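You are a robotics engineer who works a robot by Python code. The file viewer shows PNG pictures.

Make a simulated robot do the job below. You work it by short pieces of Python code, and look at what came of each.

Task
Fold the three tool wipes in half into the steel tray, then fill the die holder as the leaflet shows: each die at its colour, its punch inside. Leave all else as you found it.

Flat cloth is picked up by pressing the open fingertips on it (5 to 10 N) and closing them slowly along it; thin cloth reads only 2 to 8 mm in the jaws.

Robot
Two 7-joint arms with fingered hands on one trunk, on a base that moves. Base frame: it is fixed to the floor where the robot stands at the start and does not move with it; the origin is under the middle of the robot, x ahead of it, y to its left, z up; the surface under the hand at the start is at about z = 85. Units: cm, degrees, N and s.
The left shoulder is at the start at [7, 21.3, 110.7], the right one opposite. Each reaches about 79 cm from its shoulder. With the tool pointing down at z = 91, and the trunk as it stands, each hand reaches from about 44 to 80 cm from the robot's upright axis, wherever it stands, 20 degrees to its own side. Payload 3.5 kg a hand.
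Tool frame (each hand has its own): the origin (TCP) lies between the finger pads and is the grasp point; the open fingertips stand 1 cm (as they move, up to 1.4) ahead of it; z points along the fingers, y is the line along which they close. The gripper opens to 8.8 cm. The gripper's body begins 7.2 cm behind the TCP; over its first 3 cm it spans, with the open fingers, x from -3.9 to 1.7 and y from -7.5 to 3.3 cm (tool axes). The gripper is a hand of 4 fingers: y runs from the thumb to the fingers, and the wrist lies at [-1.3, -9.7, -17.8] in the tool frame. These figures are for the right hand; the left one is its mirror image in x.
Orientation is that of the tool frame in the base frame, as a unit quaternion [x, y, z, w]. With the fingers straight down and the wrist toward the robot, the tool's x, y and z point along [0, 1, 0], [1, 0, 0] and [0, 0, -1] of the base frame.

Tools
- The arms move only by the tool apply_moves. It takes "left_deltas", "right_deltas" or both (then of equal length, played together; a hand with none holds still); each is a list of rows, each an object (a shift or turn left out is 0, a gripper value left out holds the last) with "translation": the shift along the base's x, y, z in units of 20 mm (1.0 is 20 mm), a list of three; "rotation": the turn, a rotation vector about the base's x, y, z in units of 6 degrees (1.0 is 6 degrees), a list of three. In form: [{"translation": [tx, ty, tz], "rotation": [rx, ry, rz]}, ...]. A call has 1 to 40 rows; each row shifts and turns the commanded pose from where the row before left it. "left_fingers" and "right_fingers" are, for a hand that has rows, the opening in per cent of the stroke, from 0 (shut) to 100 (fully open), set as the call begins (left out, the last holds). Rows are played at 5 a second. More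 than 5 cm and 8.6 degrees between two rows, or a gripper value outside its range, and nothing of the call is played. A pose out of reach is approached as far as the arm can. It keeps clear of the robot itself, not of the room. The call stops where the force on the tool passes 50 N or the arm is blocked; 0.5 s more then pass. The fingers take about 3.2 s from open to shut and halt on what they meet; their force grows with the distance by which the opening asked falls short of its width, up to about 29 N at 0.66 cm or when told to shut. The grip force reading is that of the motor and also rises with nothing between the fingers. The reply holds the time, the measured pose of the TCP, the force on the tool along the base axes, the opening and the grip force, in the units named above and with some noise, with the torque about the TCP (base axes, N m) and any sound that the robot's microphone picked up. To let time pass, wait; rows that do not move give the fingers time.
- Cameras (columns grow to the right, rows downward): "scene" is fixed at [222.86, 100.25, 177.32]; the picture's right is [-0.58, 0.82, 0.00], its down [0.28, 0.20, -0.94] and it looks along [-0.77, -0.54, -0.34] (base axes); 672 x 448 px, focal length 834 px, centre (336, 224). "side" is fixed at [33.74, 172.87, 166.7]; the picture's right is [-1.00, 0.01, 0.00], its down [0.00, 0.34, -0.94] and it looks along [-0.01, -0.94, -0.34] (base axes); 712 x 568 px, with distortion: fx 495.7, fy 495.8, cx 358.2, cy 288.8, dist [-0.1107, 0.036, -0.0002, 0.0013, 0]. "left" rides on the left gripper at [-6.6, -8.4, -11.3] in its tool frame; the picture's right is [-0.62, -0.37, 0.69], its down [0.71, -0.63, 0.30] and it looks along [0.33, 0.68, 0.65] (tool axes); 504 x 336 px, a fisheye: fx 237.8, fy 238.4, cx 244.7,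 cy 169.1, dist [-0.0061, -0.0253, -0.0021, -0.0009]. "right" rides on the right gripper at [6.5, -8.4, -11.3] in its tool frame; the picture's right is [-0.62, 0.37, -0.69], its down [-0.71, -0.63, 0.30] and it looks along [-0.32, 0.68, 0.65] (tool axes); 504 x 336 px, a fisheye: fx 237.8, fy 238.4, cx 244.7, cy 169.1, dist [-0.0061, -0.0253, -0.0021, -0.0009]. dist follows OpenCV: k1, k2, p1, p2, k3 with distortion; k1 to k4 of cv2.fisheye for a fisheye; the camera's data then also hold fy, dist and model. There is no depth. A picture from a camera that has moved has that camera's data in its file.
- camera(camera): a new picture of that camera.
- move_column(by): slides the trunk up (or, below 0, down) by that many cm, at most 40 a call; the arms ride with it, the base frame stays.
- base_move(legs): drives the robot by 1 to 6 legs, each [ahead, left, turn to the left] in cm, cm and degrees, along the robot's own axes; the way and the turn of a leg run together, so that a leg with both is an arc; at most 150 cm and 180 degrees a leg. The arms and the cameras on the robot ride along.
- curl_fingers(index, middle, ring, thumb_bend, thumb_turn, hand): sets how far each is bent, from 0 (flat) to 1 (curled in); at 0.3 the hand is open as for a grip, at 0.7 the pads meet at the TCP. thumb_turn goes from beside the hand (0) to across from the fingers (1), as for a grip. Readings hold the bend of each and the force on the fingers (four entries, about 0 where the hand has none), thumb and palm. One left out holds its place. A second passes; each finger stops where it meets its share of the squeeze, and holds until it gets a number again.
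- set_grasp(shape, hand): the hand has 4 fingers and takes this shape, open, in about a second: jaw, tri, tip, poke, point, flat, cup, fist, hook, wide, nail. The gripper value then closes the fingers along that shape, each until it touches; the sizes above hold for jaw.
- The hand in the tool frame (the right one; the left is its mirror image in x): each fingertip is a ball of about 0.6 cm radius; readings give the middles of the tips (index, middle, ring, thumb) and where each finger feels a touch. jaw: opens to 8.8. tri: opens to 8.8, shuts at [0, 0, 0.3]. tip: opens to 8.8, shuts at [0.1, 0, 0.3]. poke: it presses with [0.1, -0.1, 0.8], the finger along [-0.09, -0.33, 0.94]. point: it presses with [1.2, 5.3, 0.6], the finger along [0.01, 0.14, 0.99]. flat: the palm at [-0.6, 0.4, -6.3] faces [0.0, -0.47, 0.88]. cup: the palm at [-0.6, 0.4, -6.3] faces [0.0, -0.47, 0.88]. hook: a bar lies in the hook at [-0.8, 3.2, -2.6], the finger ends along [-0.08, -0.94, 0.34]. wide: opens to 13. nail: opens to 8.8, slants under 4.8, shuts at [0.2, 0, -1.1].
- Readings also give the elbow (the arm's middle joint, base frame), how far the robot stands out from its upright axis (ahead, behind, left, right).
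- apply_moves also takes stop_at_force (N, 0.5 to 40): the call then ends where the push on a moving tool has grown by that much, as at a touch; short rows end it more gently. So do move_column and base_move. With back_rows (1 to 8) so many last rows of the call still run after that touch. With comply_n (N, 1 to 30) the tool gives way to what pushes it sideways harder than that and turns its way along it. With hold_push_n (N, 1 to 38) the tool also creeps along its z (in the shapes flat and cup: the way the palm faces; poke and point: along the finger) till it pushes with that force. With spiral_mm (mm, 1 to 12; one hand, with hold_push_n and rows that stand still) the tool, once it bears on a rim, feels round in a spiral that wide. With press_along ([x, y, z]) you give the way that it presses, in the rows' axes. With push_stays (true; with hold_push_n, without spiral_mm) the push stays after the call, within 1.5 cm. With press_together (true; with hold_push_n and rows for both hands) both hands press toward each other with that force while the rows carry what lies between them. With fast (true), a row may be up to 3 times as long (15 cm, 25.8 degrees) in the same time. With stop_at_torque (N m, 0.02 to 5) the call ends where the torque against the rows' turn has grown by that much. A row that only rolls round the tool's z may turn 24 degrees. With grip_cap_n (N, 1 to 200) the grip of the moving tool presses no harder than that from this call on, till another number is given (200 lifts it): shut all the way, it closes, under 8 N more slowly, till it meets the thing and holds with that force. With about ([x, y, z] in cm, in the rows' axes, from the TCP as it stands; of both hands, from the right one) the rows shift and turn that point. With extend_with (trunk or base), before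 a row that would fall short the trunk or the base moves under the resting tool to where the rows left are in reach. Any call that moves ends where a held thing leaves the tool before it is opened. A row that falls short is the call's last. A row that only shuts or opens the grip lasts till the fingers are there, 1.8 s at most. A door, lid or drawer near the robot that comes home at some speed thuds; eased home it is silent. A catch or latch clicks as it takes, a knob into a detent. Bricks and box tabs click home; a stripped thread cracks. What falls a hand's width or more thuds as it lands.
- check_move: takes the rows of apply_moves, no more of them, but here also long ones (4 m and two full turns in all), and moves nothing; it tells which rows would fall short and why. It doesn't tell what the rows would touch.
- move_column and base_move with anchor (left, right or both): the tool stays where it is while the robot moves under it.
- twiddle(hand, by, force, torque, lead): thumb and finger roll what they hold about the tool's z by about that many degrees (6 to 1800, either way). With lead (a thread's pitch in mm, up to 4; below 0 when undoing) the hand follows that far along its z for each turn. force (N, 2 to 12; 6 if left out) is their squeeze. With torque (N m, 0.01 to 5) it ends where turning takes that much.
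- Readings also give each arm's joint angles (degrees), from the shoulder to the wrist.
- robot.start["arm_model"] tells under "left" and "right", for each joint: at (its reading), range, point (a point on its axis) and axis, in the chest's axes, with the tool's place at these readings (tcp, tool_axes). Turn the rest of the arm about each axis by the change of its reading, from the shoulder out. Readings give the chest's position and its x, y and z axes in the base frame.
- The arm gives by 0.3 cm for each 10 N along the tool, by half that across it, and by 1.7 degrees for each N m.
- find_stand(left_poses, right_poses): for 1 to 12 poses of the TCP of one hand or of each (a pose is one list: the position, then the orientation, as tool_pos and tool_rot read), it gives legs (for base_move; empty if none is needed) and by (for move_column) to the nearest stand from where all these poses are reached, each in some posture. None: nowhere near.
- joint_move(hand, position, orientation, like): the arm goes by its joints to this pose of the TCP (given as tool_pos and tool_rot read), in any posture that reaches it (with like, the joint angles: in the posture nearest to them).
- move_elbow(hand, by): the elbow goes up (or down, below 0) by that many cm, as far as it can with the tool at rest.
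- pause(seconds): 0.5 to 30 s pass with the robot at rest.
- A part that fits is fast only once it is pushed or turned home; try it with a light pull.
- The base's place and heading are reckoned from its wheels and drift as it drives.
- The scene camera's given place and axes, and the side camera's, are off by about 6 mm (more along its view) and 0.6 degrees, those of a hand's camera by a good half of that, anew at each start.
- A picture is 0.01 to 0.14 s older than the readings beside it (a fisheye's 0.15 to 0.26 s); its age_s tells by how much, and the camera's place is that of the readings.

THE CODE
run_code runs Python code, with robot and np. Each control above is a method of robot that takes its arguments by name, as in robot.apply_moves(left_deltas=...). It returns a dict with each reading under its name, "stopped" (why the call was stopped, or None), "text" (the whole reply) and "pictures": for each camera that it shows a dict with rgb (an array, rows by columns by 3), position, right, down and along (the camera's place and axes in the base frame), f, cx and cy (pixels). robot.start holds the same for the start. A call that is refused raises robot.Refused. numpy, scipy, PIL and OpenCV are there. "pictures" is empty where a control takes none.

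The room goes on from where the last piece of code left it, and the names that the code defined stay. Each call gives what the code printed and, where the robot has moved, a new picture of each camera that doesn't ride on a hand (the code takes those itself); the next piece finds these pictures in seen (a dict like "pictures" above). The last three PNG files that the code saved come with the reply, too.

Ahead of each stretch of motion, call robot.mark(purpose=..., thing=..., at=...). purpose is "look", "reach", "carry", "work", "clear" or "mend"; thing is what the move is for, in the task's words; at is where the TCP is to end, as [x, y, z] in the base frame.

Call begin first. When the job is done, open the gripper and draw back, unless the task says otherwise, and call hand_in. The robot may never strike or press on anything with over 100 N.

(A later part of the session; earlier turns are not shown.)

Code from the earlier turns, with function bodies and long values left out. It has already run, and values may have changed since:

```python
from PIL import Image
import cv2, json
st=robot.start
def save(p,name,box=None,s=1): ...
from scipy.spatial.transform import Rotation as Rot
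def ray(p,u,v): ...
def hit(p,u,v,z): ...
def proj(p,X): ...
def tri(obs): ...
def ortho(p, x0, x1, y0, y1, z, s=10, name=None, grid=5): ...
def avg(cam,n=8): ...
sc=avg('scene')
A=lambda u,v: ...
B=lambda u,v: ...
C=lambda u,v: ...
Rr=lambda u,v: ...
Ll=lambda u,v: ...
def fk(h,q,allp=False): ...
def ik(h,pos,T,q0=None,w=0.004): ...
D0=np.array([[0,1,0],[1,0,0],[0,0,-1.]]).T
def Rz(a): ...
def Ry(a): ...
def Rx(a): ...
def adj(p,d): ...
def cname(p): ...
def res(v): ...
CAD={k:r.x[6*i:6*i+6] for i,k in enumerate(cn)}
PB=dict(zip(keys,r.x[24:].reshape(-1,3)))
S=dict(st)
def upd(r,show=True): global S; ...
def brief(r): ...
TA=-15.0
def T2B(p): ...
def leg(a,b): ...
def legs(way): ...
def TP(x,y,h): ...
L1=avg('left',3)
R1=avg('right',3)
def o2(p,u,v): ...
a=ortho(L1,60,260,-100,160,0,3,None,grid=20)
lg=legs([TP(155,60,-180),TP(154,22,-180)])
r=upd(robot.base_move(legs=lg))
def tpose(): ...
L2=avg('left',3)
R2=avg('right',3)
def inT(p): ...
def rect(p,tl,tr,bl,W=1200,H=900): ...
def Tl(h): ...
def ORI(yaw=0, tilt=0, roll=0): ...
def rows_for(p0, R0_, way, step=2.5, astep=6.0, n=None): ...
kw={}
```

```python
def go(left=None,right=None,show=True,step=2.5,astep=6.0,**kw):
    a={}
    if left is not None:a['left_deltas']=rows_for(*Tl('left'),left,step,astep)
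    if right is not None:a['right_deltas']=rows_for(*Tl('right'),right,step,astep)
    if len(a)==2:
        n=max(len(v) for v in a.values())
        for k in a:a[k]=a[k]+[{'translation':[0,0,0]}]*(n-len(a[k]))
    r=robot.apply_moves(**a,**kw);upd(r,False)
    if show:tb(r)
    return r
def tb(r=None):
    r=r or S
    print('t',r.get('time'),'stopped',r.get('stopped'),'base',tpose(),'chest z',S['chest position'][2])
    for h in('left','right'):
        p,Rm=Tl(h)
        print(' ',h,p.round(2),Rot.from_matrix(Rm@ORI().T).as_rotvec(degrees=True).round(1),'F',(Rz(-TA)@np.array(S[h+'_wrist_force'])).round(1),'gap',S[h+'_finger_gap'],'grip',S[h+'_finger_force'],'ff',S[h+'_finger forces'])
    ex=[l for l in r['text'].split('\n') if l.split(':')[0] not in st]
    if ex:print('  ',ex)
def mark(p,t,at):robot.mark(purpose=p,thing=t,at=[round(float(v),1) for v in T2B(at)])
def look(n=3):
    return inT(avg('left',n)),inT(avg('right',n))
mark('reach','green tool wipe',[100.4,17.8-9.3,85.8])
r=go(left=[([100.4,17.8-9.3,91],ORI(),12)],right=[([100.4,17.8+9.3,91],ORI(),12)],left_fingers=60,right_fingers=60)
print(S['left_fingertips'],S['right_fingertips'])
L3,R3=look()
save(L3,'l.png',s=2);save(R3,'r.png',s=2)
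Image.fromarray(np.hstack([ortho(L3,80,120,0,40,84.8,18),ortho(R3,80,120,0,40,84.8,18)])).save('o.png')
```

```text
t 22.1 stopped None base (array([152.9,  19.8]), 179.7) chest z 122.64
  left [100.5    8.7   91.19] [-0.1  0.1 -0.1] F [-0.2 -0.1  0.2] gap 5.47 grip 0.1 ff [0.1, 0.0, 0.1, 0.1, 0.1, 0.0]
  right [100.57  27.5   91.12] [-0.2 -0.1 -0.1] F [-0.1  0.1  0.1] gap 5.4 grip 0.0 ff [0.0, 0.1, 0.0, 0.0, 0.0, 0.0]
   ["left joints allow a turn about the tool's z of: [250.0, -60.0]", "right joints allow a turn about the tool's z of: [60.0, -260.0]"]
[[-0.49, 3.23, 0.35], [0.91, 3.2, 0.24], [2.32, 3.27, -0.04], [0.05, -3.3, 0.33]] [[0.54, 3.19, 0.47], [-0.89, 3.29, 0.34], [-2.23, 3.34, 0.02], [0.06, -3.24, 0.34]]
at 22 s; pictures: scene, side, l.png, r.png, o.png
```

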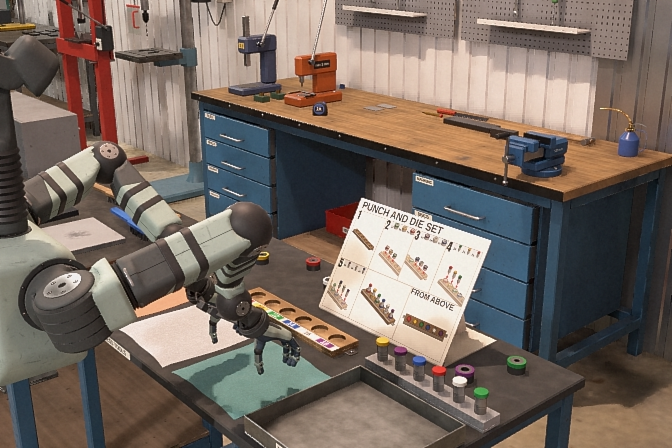

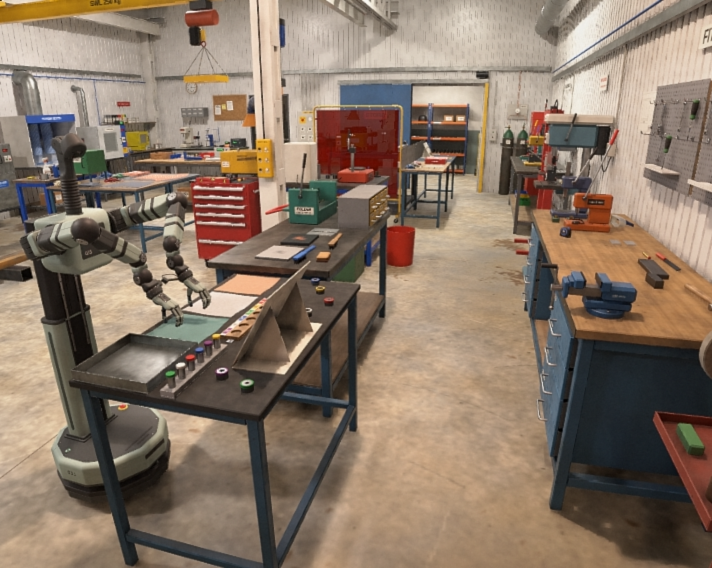

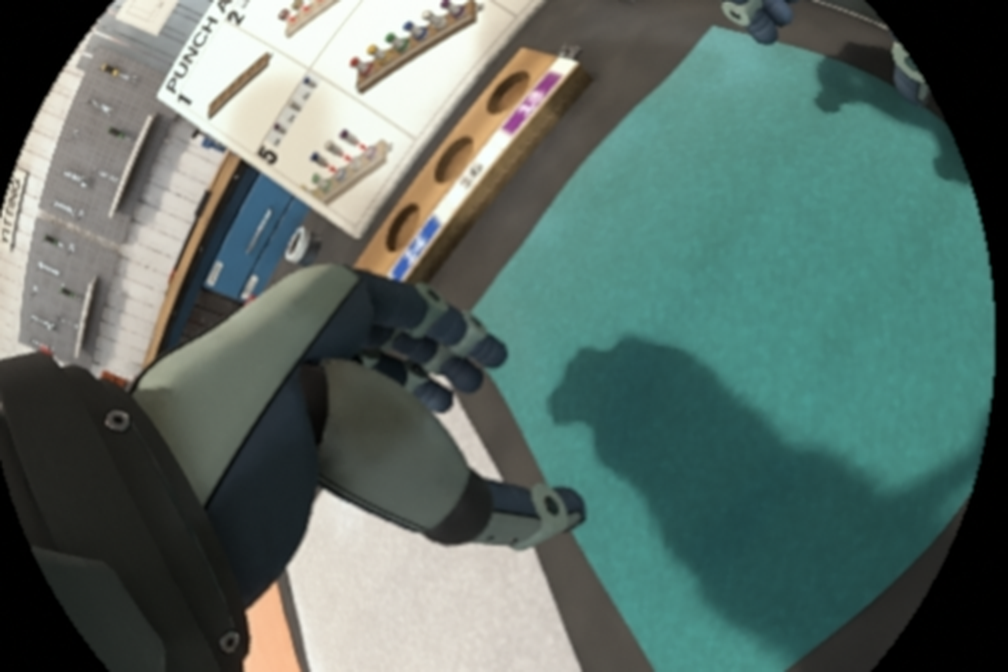

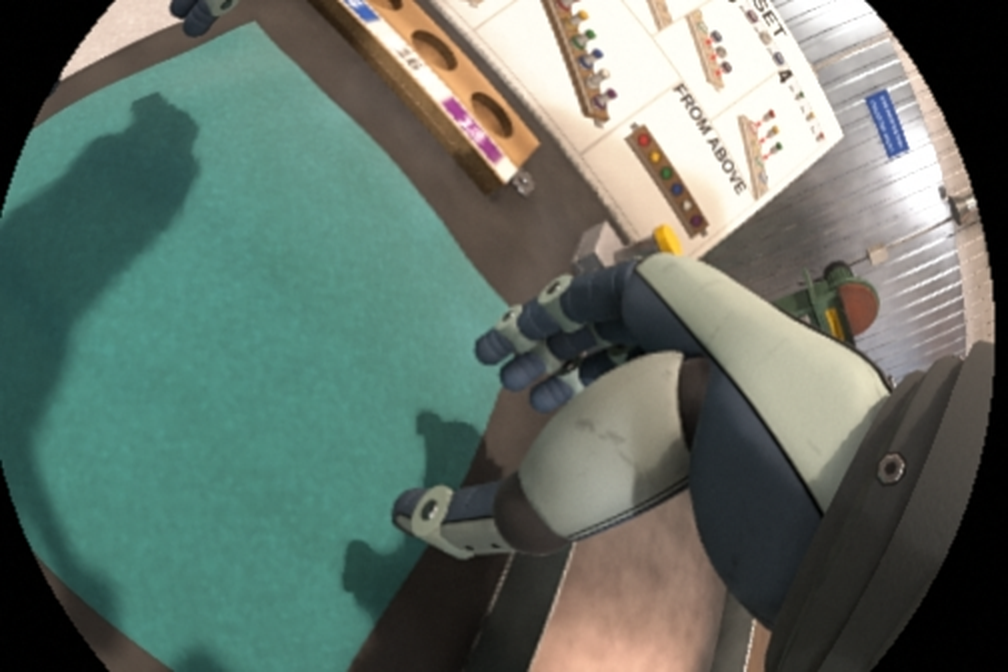

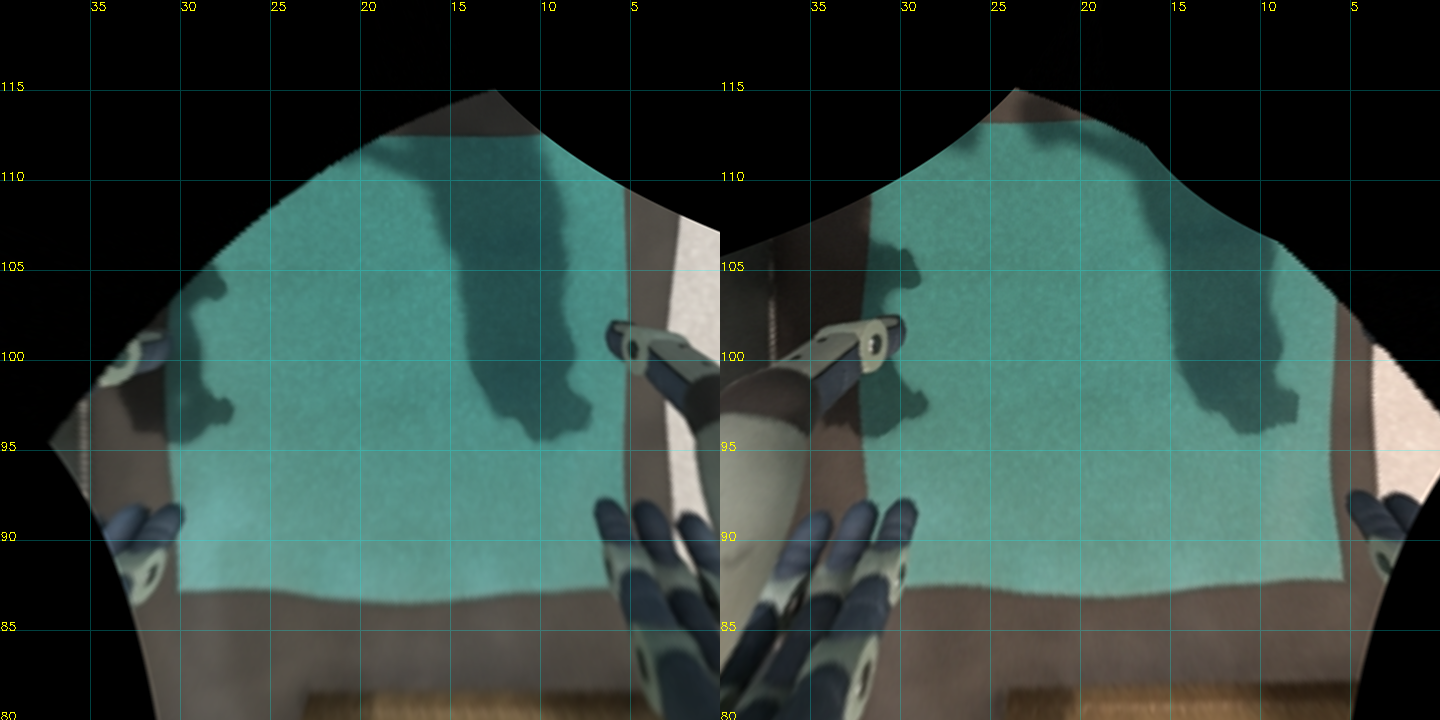

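```python
def tips(h):
    p,Rm=Tl(h);return np.array(S[h+'_fingertips'])@Rm.T+p
def overlay(p,items,box,s,col=(255,0,0)):
    im=np.array(Image.fromarray(p['rgb']).crop(box).resize(((box[2]-box[0])*s,(box[3]-box[1])*s),Image.BICUBIC))
    for X in items:
        uv=(proj(p,X)-np.array(box[:2])+.5)*s-.5
        cv2.polylines(im,[np.round(uv*16).astype(np.int32)],True,col,1,cv2.LINE_AA,4)
    return im
def circ(c,r,nrm=(0,0,1),n=40):
    nrm=np.array(nrm,float);nrm/=np.linalg.norm(nrm);a=np.cross(nrm,[1,.1,0]);a/=np.linalg.norm(a);b=np.cross(nrm,a)
    t=np.linspace(0,2*np.pi,n,endpoint=False)[:,None];return np.array(c)+r*(np.cos(t)*a+np.sin(t)*b)
def ball(p,c,r=.6):return circ(c,r,np.array(c)-p['position'])
def gam(p,g=.55):
    q=dict(p);q['rgb']=(255*(p['rgb']/255.)**g).astype(np.uint8);return q
a=overlay(gam(L3),[ball(L3,c) for c in tips('left')],(190,140,310,290),6)
b=overlay(gam(R3),[ball(R3,c) for c in tips('right')],(180,140,300,290),6)
Image.fromarray(np.hstack([a,b])).save('a.png')
a=overlay(gam(L3),[ball(L3,c) for c in tips('right')],(350,0,480,70),6)
b=overlay(gam(R3),[ball(R3,c) for c in tips('left')],(20,0,150,70),6)
Image.fromarray(np.hstack([a,b])).save('b.png')
for h,p in(('left',L3),('right',R3)):
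    t,Rm=Tl(h);print(Rm.T@(p['position']-t),[(Rm.T@p[k]).round(3) for k in('right','down','along')])
```

```text
[ -6.58919055  -8.45648345 -11.31076724] [array([-0.619, -0.366,  0.695]), array([ 0.715, -0.63 ,  0.305]), array([0.326, 0.685, 0.652])]
[  6.50997315  -8.41822572 -11.31744783] [array([-0.62 ,  0.368, -0.693]), array([-0.715, -0.629,  0.305]), array([-0.324,  0.685,  0.653])]
at 22 s; pictures: a.png, b.png
```

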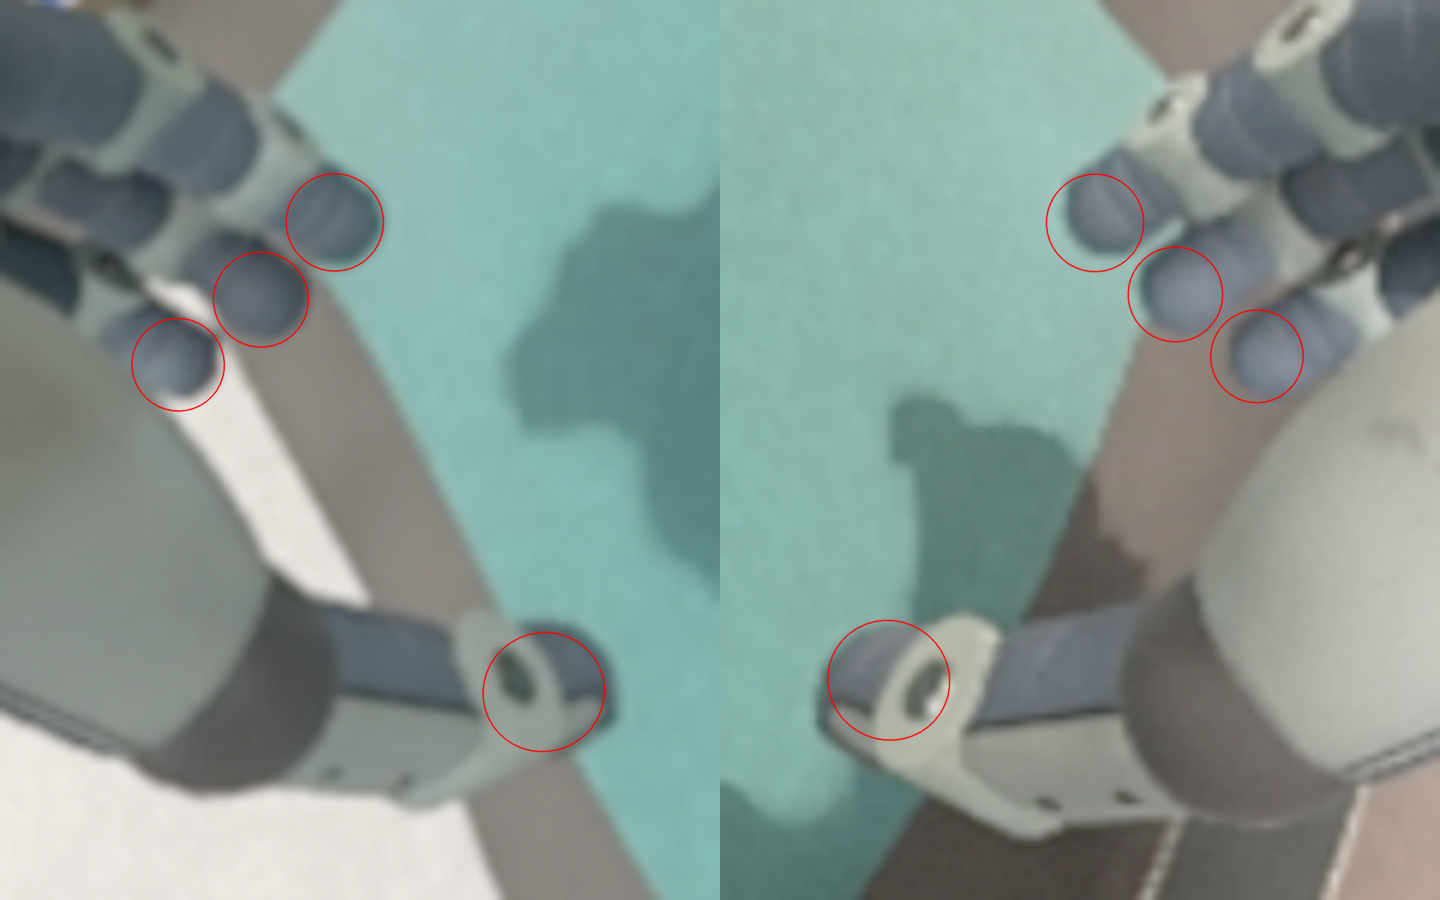

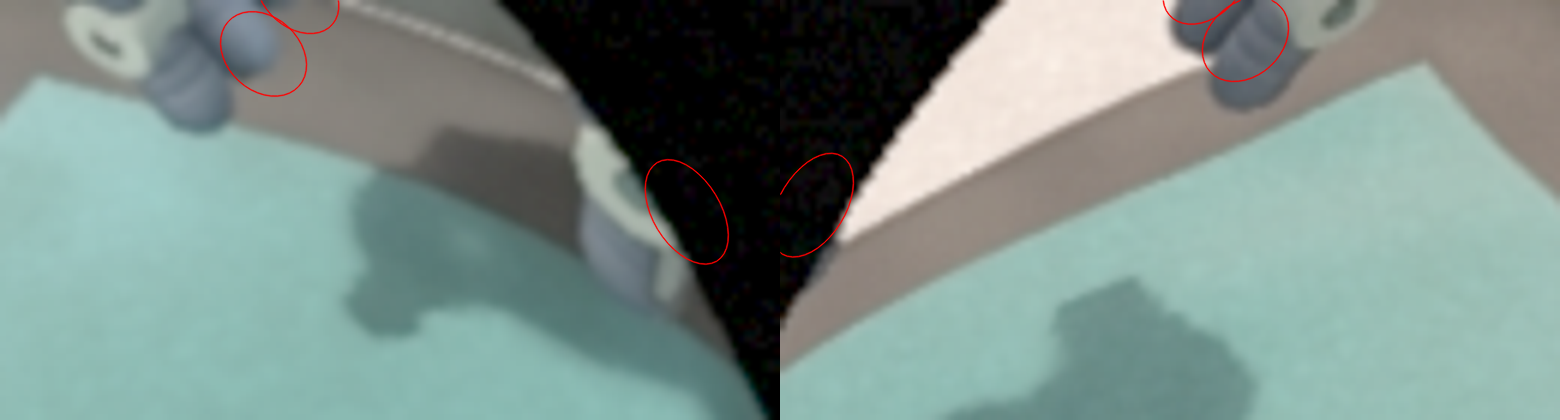

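```python
Z=lambda n:[{'translation':[0,0,0]}]*n
def still(hands,n,**kw):
    r=robot.apply_moves(**{h+'_deltas':Z(n) for h in hands},**kw);upd(r,False);tb(r);return r
BOTH=('left','right')
r=go(left=[([99.9,8.75,86.8],ORI(),3)],right=[([100.45,28.4,86.8],ORI(),3)])
r=still(BOTH,7,hold_push_n=6)
print(S['left_fingertips'],S['right_fingertips'])
```

```text
t 23.8 stopped None base (array([152.9,  19.8]), 179.7) chest z 122.65
  left [99.99  8.75 86.77] [-0.2  0.1 -0.1] F [-0.2 -0.1 -0.1] gap 5.47 grip 0.1 ff [0.0, 0.0, 0.1, 0.1, 0.1, 0.1]
  right [100.39  28.4   86.73] [0.2 0.1 0. ] F [ 0.  -0.1 -0.1] gap 5.4 grip 0.0 ff [0.0, 0.0, 0.0, 0.1, 0.0, 0.1]
   ["left joints allow a turn about the tool's z of: [170.0, -70.0]", "right joints allow a turn about the tool's z of: [70.0, -160.0]"]
t 25.7 stopped None base (array([152.9,  19.8]), 179.7) chest z 122.65
  left [99.94  8.84 86.01] [ 0.1  0.2 -0.1] F [-0.3 -0.5  5.1] gap 5.26 grip 0.0 ff [0.0, 0.1, 0.0, 0.1, 0.0, 0.0]
  right [100.42  28.41  85.92] [0.2 0.1 0. ] F [-0.3  0.6  6.6] gap 5.4 grip 0.0 ff [0.0, 0.0, 0.0, 0.1, 0.1, 0.1]
   ['left_mean force: [-0.38, -0.24, 3.36]', 'right_mean force: [-0.11, 0.15, 3.55]', "left joints allow a turn about the tool's z of: [160.0, -70.0]", "right joints allow a turn about the tool's z of: [70.0, -150.0]"]
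[[-0.54, 3.16, 0.34], [0.91, 3.2, 0.24], [2.32, 3.27, -0.04], [0.05, -3.3, 0.33]] [[0.54, 3.19, 0.47], [-0.88, 3.24, 0.37], [-2.23, 3.34, 0.02], [0.06, -3.24, 0.34]]
at 26 s; pictures: scene, side
```

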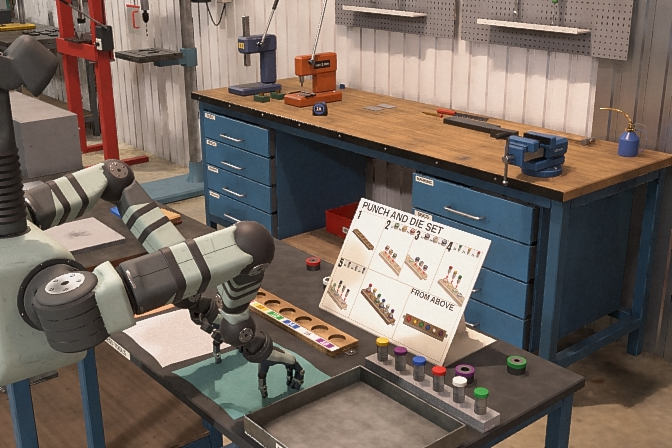

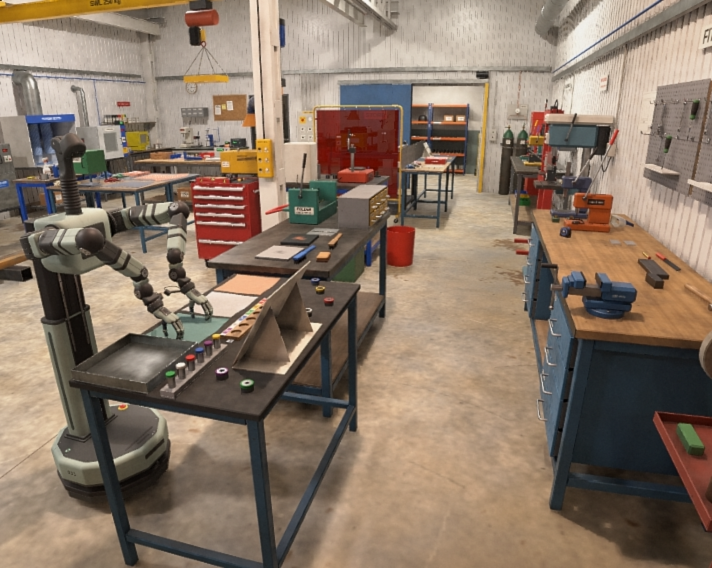

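```python
La,Ra=look(2)
r=still(BOTH,14,hold_push_n=7,left_fingers=0,right_fingers=0)
print(S['left_fingertips'],S['right_fingertips'])
L4,R4=look(2)
Image.fromarray(np.vstack([np.hstack([La['rgb'],Ra['rgb']]),np.hstack([L4['rgb'],R4['rgb']])])).resize((1512,1008),Image.LANCZOS).save('a.png')
```

```text
t 28.3 stopped stopped in row 1 (right hand): the held thing left the tool; the commanded pose is now the measured one base (array([152.9,  19.8]), 179.7) chest z 122.63
  left [99.79  8.83 86.1 ] [0.2 0.4 0. ] F [ 0.1 -0.3  0.3] gap 2.09 grip 0.1 ff [0.0, 0.0, 0.0, 0.0, 0.0, 0.1]
  right [100.31  28.37  85.86] [0.2 0.3 0. ] F [0.1 0.3 7.3] gap 0.7 grip 0.1 ff [0.1, 0.0, 0.1, 0.0, 0.2, 0.1]
   ["left joints allow a turn about the tool's z of: [160.0, -70.0]", "right joints allow a turn about the tool's z of: [70.0, -150.0]", 'stopped in row 1 (right hand): the held thing left the tool; the commanded pose is now the measured one']
[[-0.53, 1.1, 0.29], [0.91, 3.2, 0.24], [2.33, -0.17, 0.11], [-0.01, -1.14, 0.26]] [[0.48, 0.56, 0.36], [-0.86, 0.86, 0.27], [-2.33, 0.75, 0.1], [0.05, -0.88, 0.2]]
at 28 s; pictures: scene, side, a.png
```

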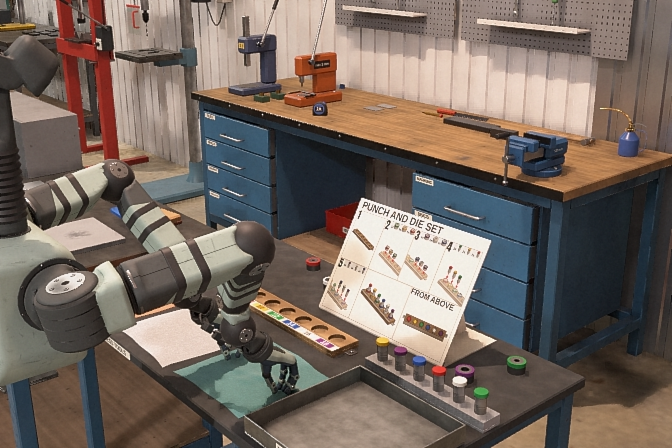

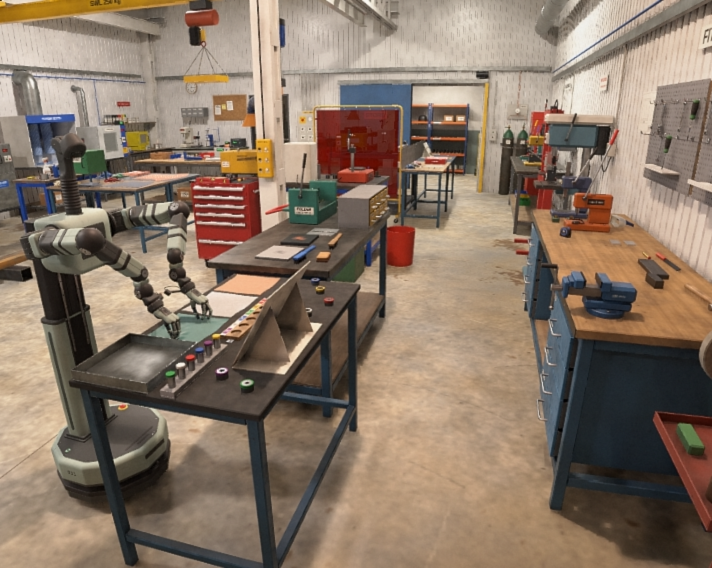

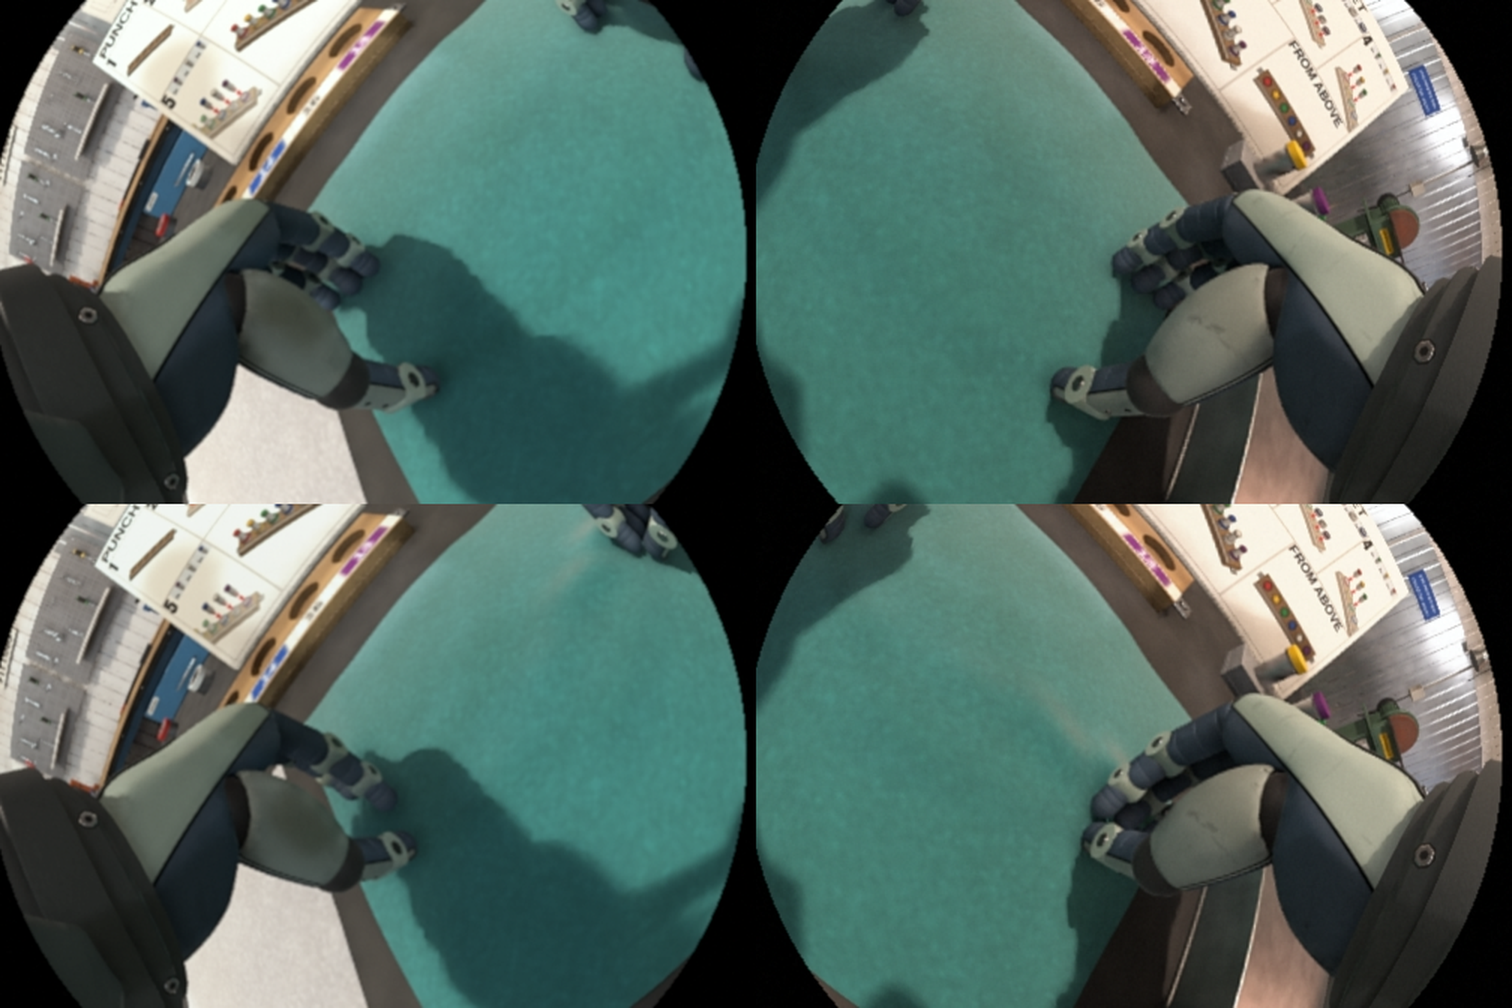

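```python
print(r['text'])
L4,R4=look(6)
a=overlay(gam(L4),[ball(L4,c) for c in tips('left')],(180,130,320,290),5)
b=overlay(gam(R4),[ball(R4,c) for c in tips('right')],(170,130,310,290),5)
Image.fromarray(np.hstack([a,b])).save('a.png')
Image.fromarray(np.vstack([np.hstack([ortho(La,82,115,0,40,85,18),ortho(Ra,82,115,0,40,85,18)]),np.hstack([ortho(L4,82,115,0,40,85,18),ortho(R4,82,115,0,40,85,18)])])).save('o.png')
s=avg('scene',6);save(s,'b.png',(160,300,350,430),7)
```

```text
time: 28.3
left_tool_pos: [98.67, -17.3, 86.1]
left_tool_rot: [-0.609, 0.793, 0.004, -0.001]
left_wrist_force: [0.0, -0.3, 0.3]
left_torque: [0.01, -0.01, -0.01]
left_finger_gap: 2.09
left_finger_force: 0.1
left_shape: jaw
left_bend: [0.65, 0.46, 0.72, 0.66, 1.0]
left_finger forces: [0.0, 0.0, 0.0, 0.0, 0.0, 0.1]
left_fingertips: [[-0.53, 1.1, 0.29], [0.91, 3.2, 0.24], [2.33, -0.17, 0.11], [-0.01, -1.14, 0.26]]
left_joint angles: [102.6, 16.7, 41.1, 100.4, 36.8, 32.4, -11.1]
left_elbow: [111.31, -37.81, 126.8]
right_tool_pos: [104.23, 1.44, 85.86]
right_tool_rot: [-0.609, 0.793, 0.003, 0.0]
right_wrist_force: [0.2, 0.3, 7.3]
right_torque: [-0.02, -0.02, 0.02]
right_finger_gap: 0.7
right_finger_force: 0.1
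right_shape: jaw
right_bend: [0.7, 0.68, 0.69, 0.67, 1.0]
right_finger forces: [0.1, 0.0, 0.1, 0.0, 0.2, 0.1]
right_fingertips: [[0.48, 0.56, 0.36], [-0.86, 0.86, 0.27], [-2.33, 0.75, 0.1], [0.05, -0.88, 0.2]]
right_joint angles: [102.0, 9.8, 42.1, 98.0, 40.0, 31.4, -5.7]
right_elbow: [124.6, 12.92, 126.7]
left joints allow a turn about the tool's z of: [160.0, -70.0]
right joints allow a turn about the tool's z of: [70.0, -150.0]
trunk travel left (down, up): [-79.0, 5.0]
robot x, y, heading: [152.81, -20.42, 164.7]
stands out: [59.0, 26.0, 35.0, 31.0]
chest position: [152.65, -20.2, 122.63]
chest axes: [[-0.964, 0.2659, -0.0031], [-0.2659, -0.964, -0.0002], [-0.003, 0.0006, 1.0]]
stopped in row 1 (right hand): the held thing left the tool; the commanded pose is now the measured one
at 32 s; pictures: a.png, o.png, b.png
```

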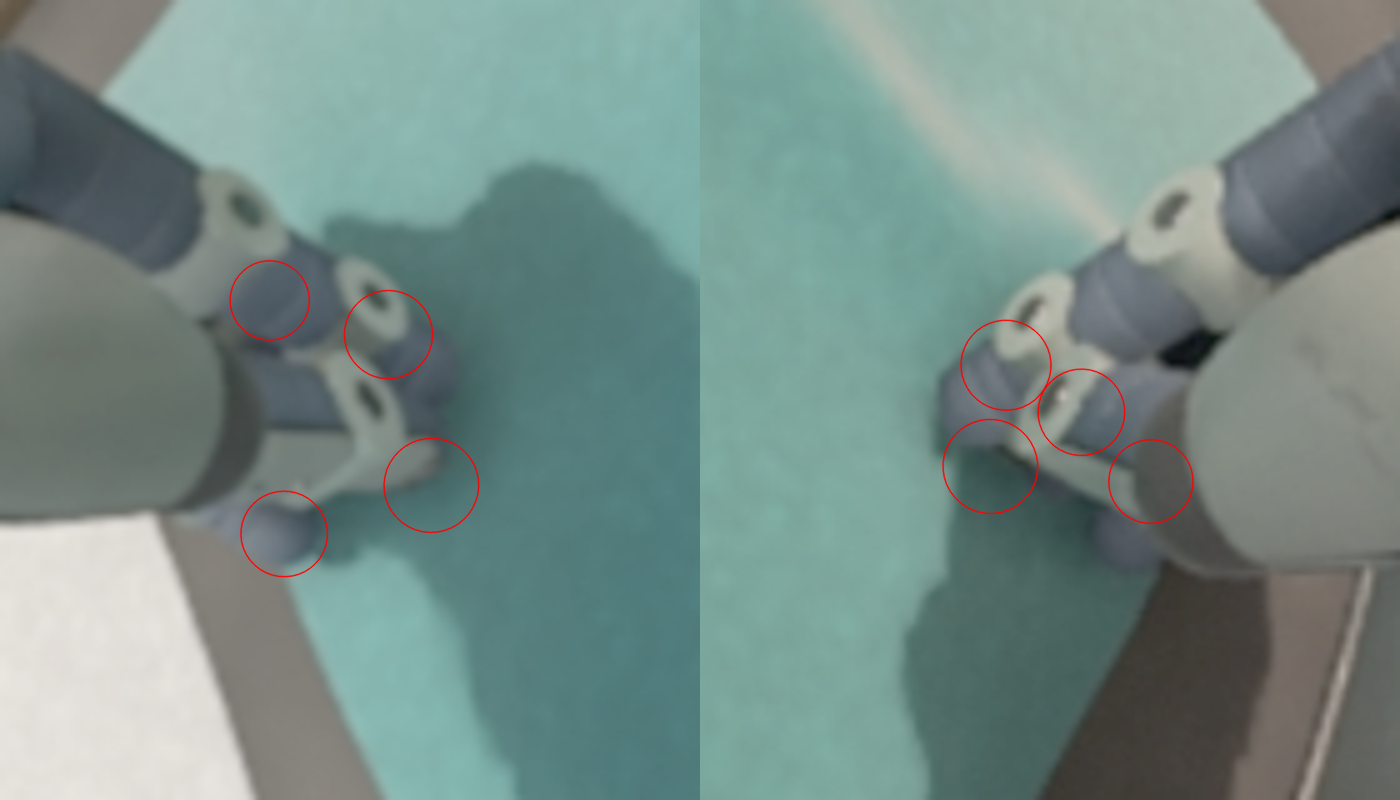

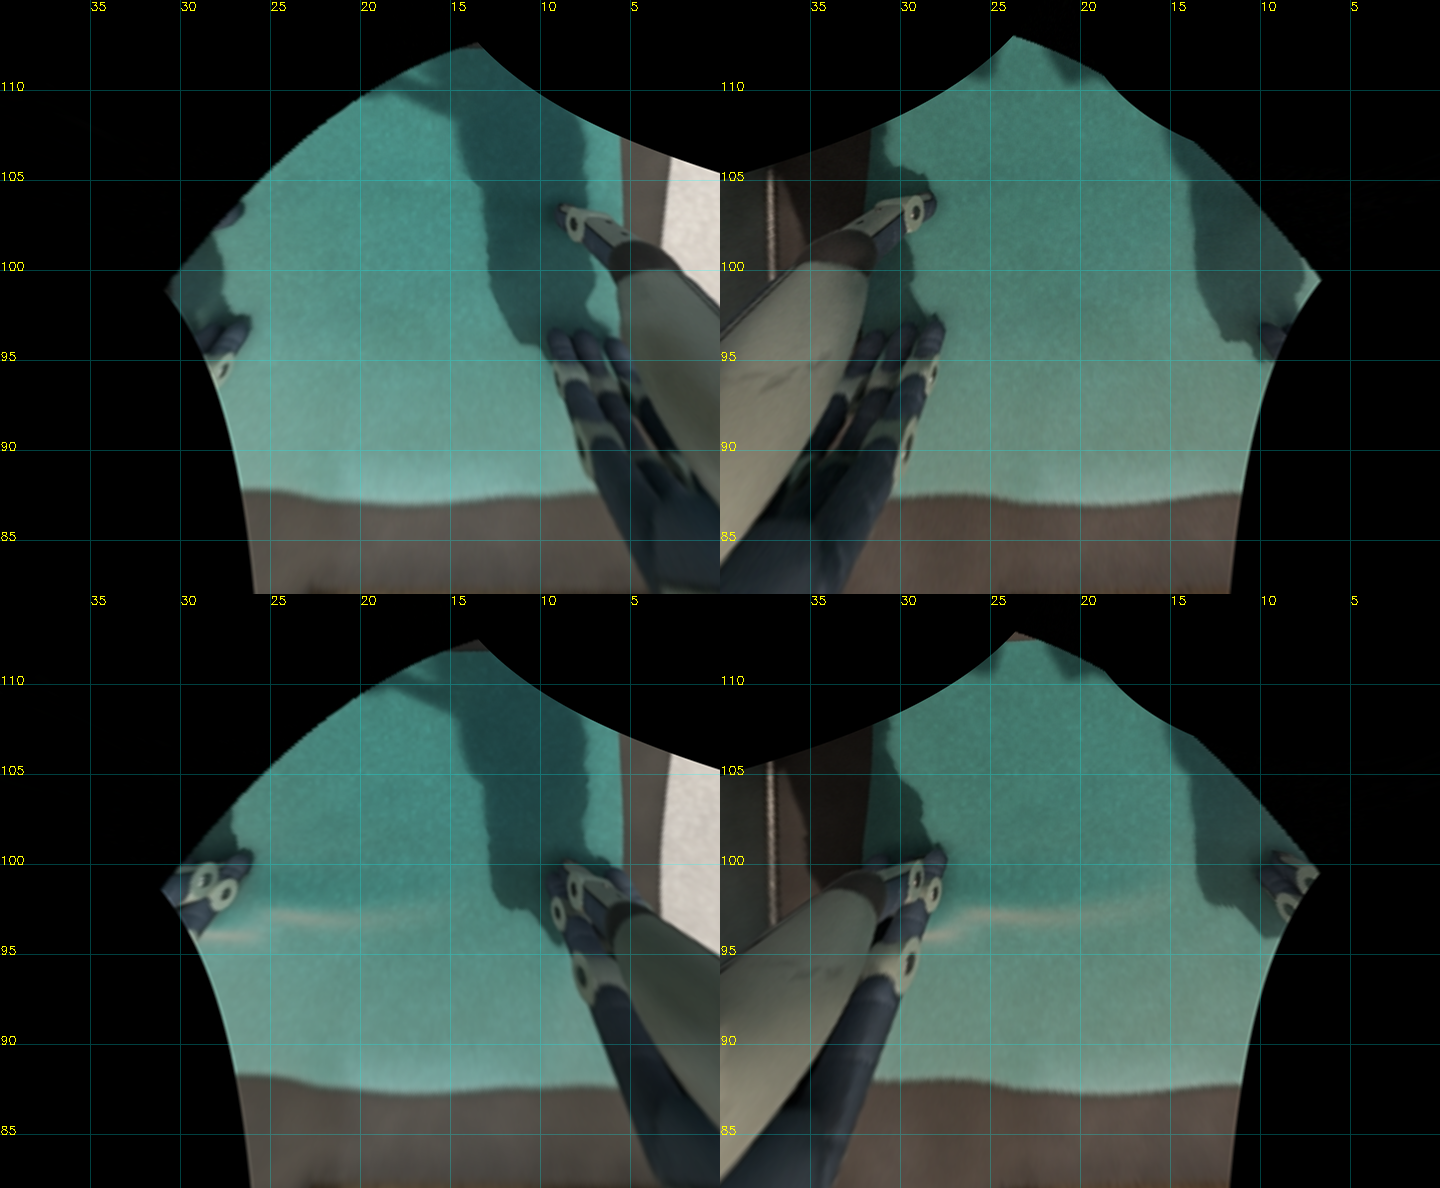

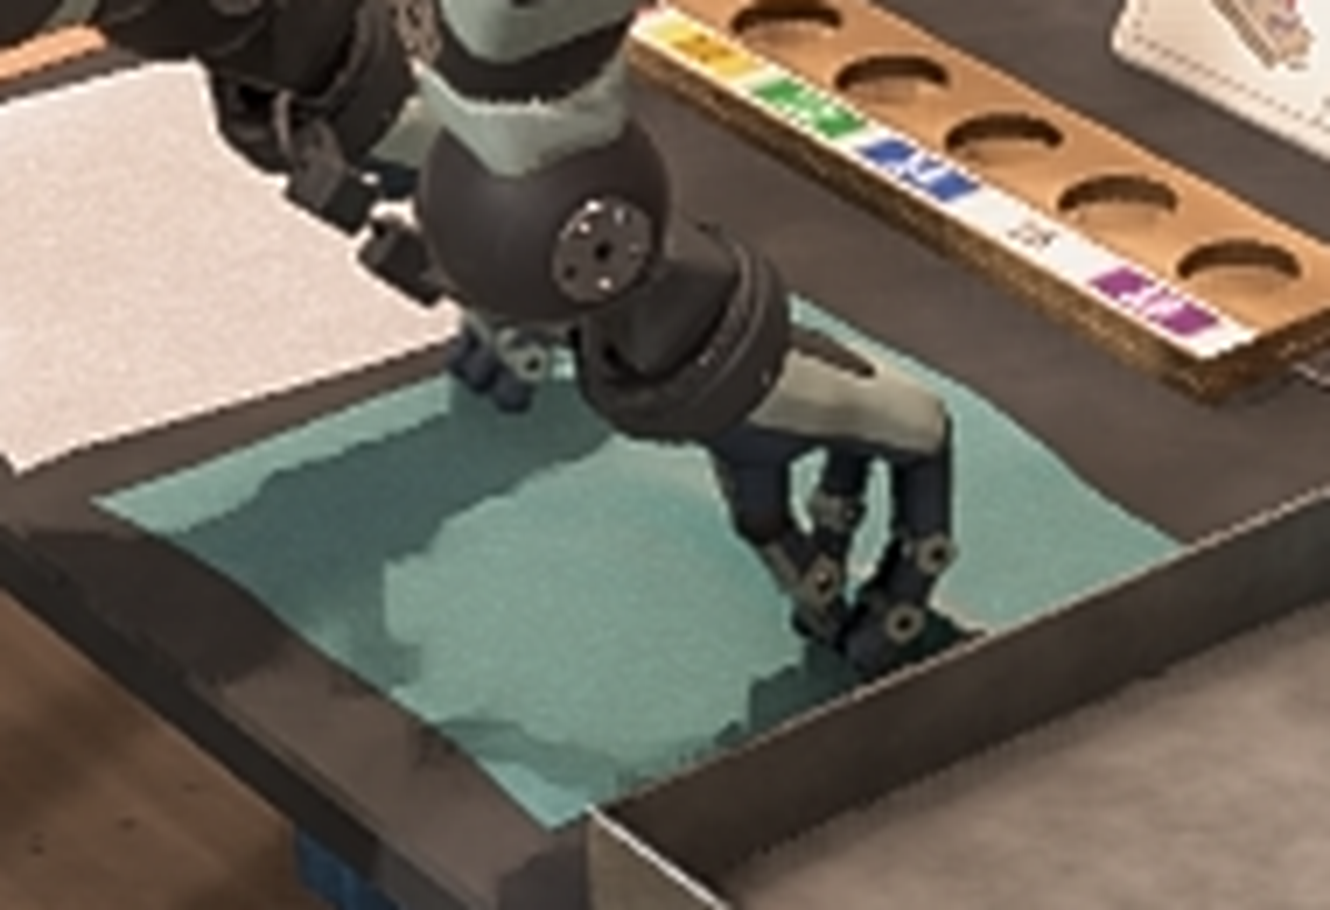

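```python
mark('mend','green tool wipe',[99.9,8.9,85.8])
r=go(left=[([99.8,8.9,87.3],ORI(),1),([99.8,8.9,87.3],ORI(),12),([99.8,8.9,86.4],ORI(),2)],right=[([100.25,28.3,87.3],ORI(),1),([100.25,28.3,87.3],ORI(),12),([100.25,28.3,86.4],ORI(),2)],left_fingers=100,right_fingers=100)
r=still(BOTH,8,hold_push_n=8)
print(S['left_fingertips'],S['right_fingertips'])
La,Ra=look(2)
def quad(ps,name,s=1.5):
    rows=[np.hstack([p['rgb'] for p in pr]) for pr in ps]
    im=Image.fromarray(np.vstack(rows));im.resize((int(im.width*s),int(im.height*s)),Image.LANCZOS).save(name)
r=still(BOTH,6,hold_push_n=8,left_fingers=85,right_fingers=85)
print(S['left_fingertips'],S['right_fingertips'])
Lb,Rb=look(2)
quad([(La,Ra),(Lb,Rb)],'a.png')
Image.fromarray(np.vstack([np.hstack([ortho(La,82,115,0,40,85,18),ortho(Ra,82,115,0,40,85,18)]),np.hstack([ortho(Lb,82,115,0,40,85,18),ortho(Rb,82,115,0,40,85,18)])])).save('o.png')
```

```text
t 35.9 stopped None base (array([152.9,  19.8]), 179.7) chest z 122.64
  left [99.77  8.93 86.35] [-0.1 -0.1  0. ] F [-0.  -0.2  0.2] gap 8.28 grip 0.0 ff [0.1, 0.0, 0.0, 0.0, 0.0, 0.0]
  right [100.36  28.41  86.11] [0.2 0.1 0. ] F [ 0.2 -0.1 -0.1] gap 8.21 grip 0.1 ff [0.0, 0.1, 0.1, 0.1, 0.0, 0.1]
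   ["left joints allow a turn about the tool's z of: [160.0, -70.0]", "right joints allow a turn about the tool's z of: [70.0, -150.0]"]
t 38.0 stopped None base (array([152.9,  19.8]), 179.7) chest z 122.67
  left [99.72  8.82 85.93] [-0.2  1.   0.2] F [ 1.5 -1.6  7.1] gap 8.16 grip 0.1 ff [0.1, 0.0, 0.0, 0.1, 0.0, 0.1]
  right [100.36  28.33  85.8 ] [-0.   0.7  0. ] F [1.5 0.5 9.3] gap 7.97 grip 0.1 ff [0.0, 0.0, 0.0, 0.1, 0.1, 0.1]
   ['left_mean force: [0.88, -1.49, 6.21]', 'right_mean force: [1.1, -0.05, 6.37]', "left joints allow a turn about the tool's z of: [150.0, -70.0]", "right joints allow a turn about the tool's z of: [70.0, -150.0]"]
[[-0.55, 4.98, 0.26], [0.93, 5.01, 0.35], [2.24, 4.97, 0.09], [-0.04, -5.0, 0.17]] [[0.55, 5.03, 0.24], [-0.86, 4.91, 0.39], [-2.32, 5.05, 0.03], [-0.01, -4.86, 0.1]]
t 40.2 stopped stopped in row 6 (left hand): the held thing left the tool; the commanded pose is now the measured one base (array([152.9,  19.8]), 179.7) chest z 122.61
  left [99.51  8.97 86.09] [-0.1  0.5  0. ] F [ 0.7 -0.1  1.2] gap 6.41 grip 0.1 ff [0.0, 0.0, 0.1, 0.1, 0.1, 0.0]
  right [100.26  28.32  85.94] [-0.1 -0.1  0. ] F [-0.4 -0.   0.3] gap 3.53 grip 2.3 ff [0.0, 0.0, 0.0, 0.0, 0.0, 0.0]
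   ['left_mean force: [0.68, -0.65, 9.47]', 'right_mean force: [1.82, -0.69, 9.46]', "left joints allow a turn about the tool's z of: [150.0, -70.0]", "right joints allow a turn about the tool's z of: [70.0, -150.0]", 'stopped in row 6 (left hand): the held thing left the tool; the commanded pose is now the measured one']
[[-0.44, 3.73, 0.26], [0.96, 3.61, 0.39], [2.34, 3.87, 0.12], [0.04, -4.41, 0.3]] [[0.47, 2.33, 0.38], [-0.9, 2.64, 0.29], [-2.31, 2.09, -0.05], [0.12, -2.03, 0.15]]
at 40 s; pictures: scene, side, a.png, o.png
```

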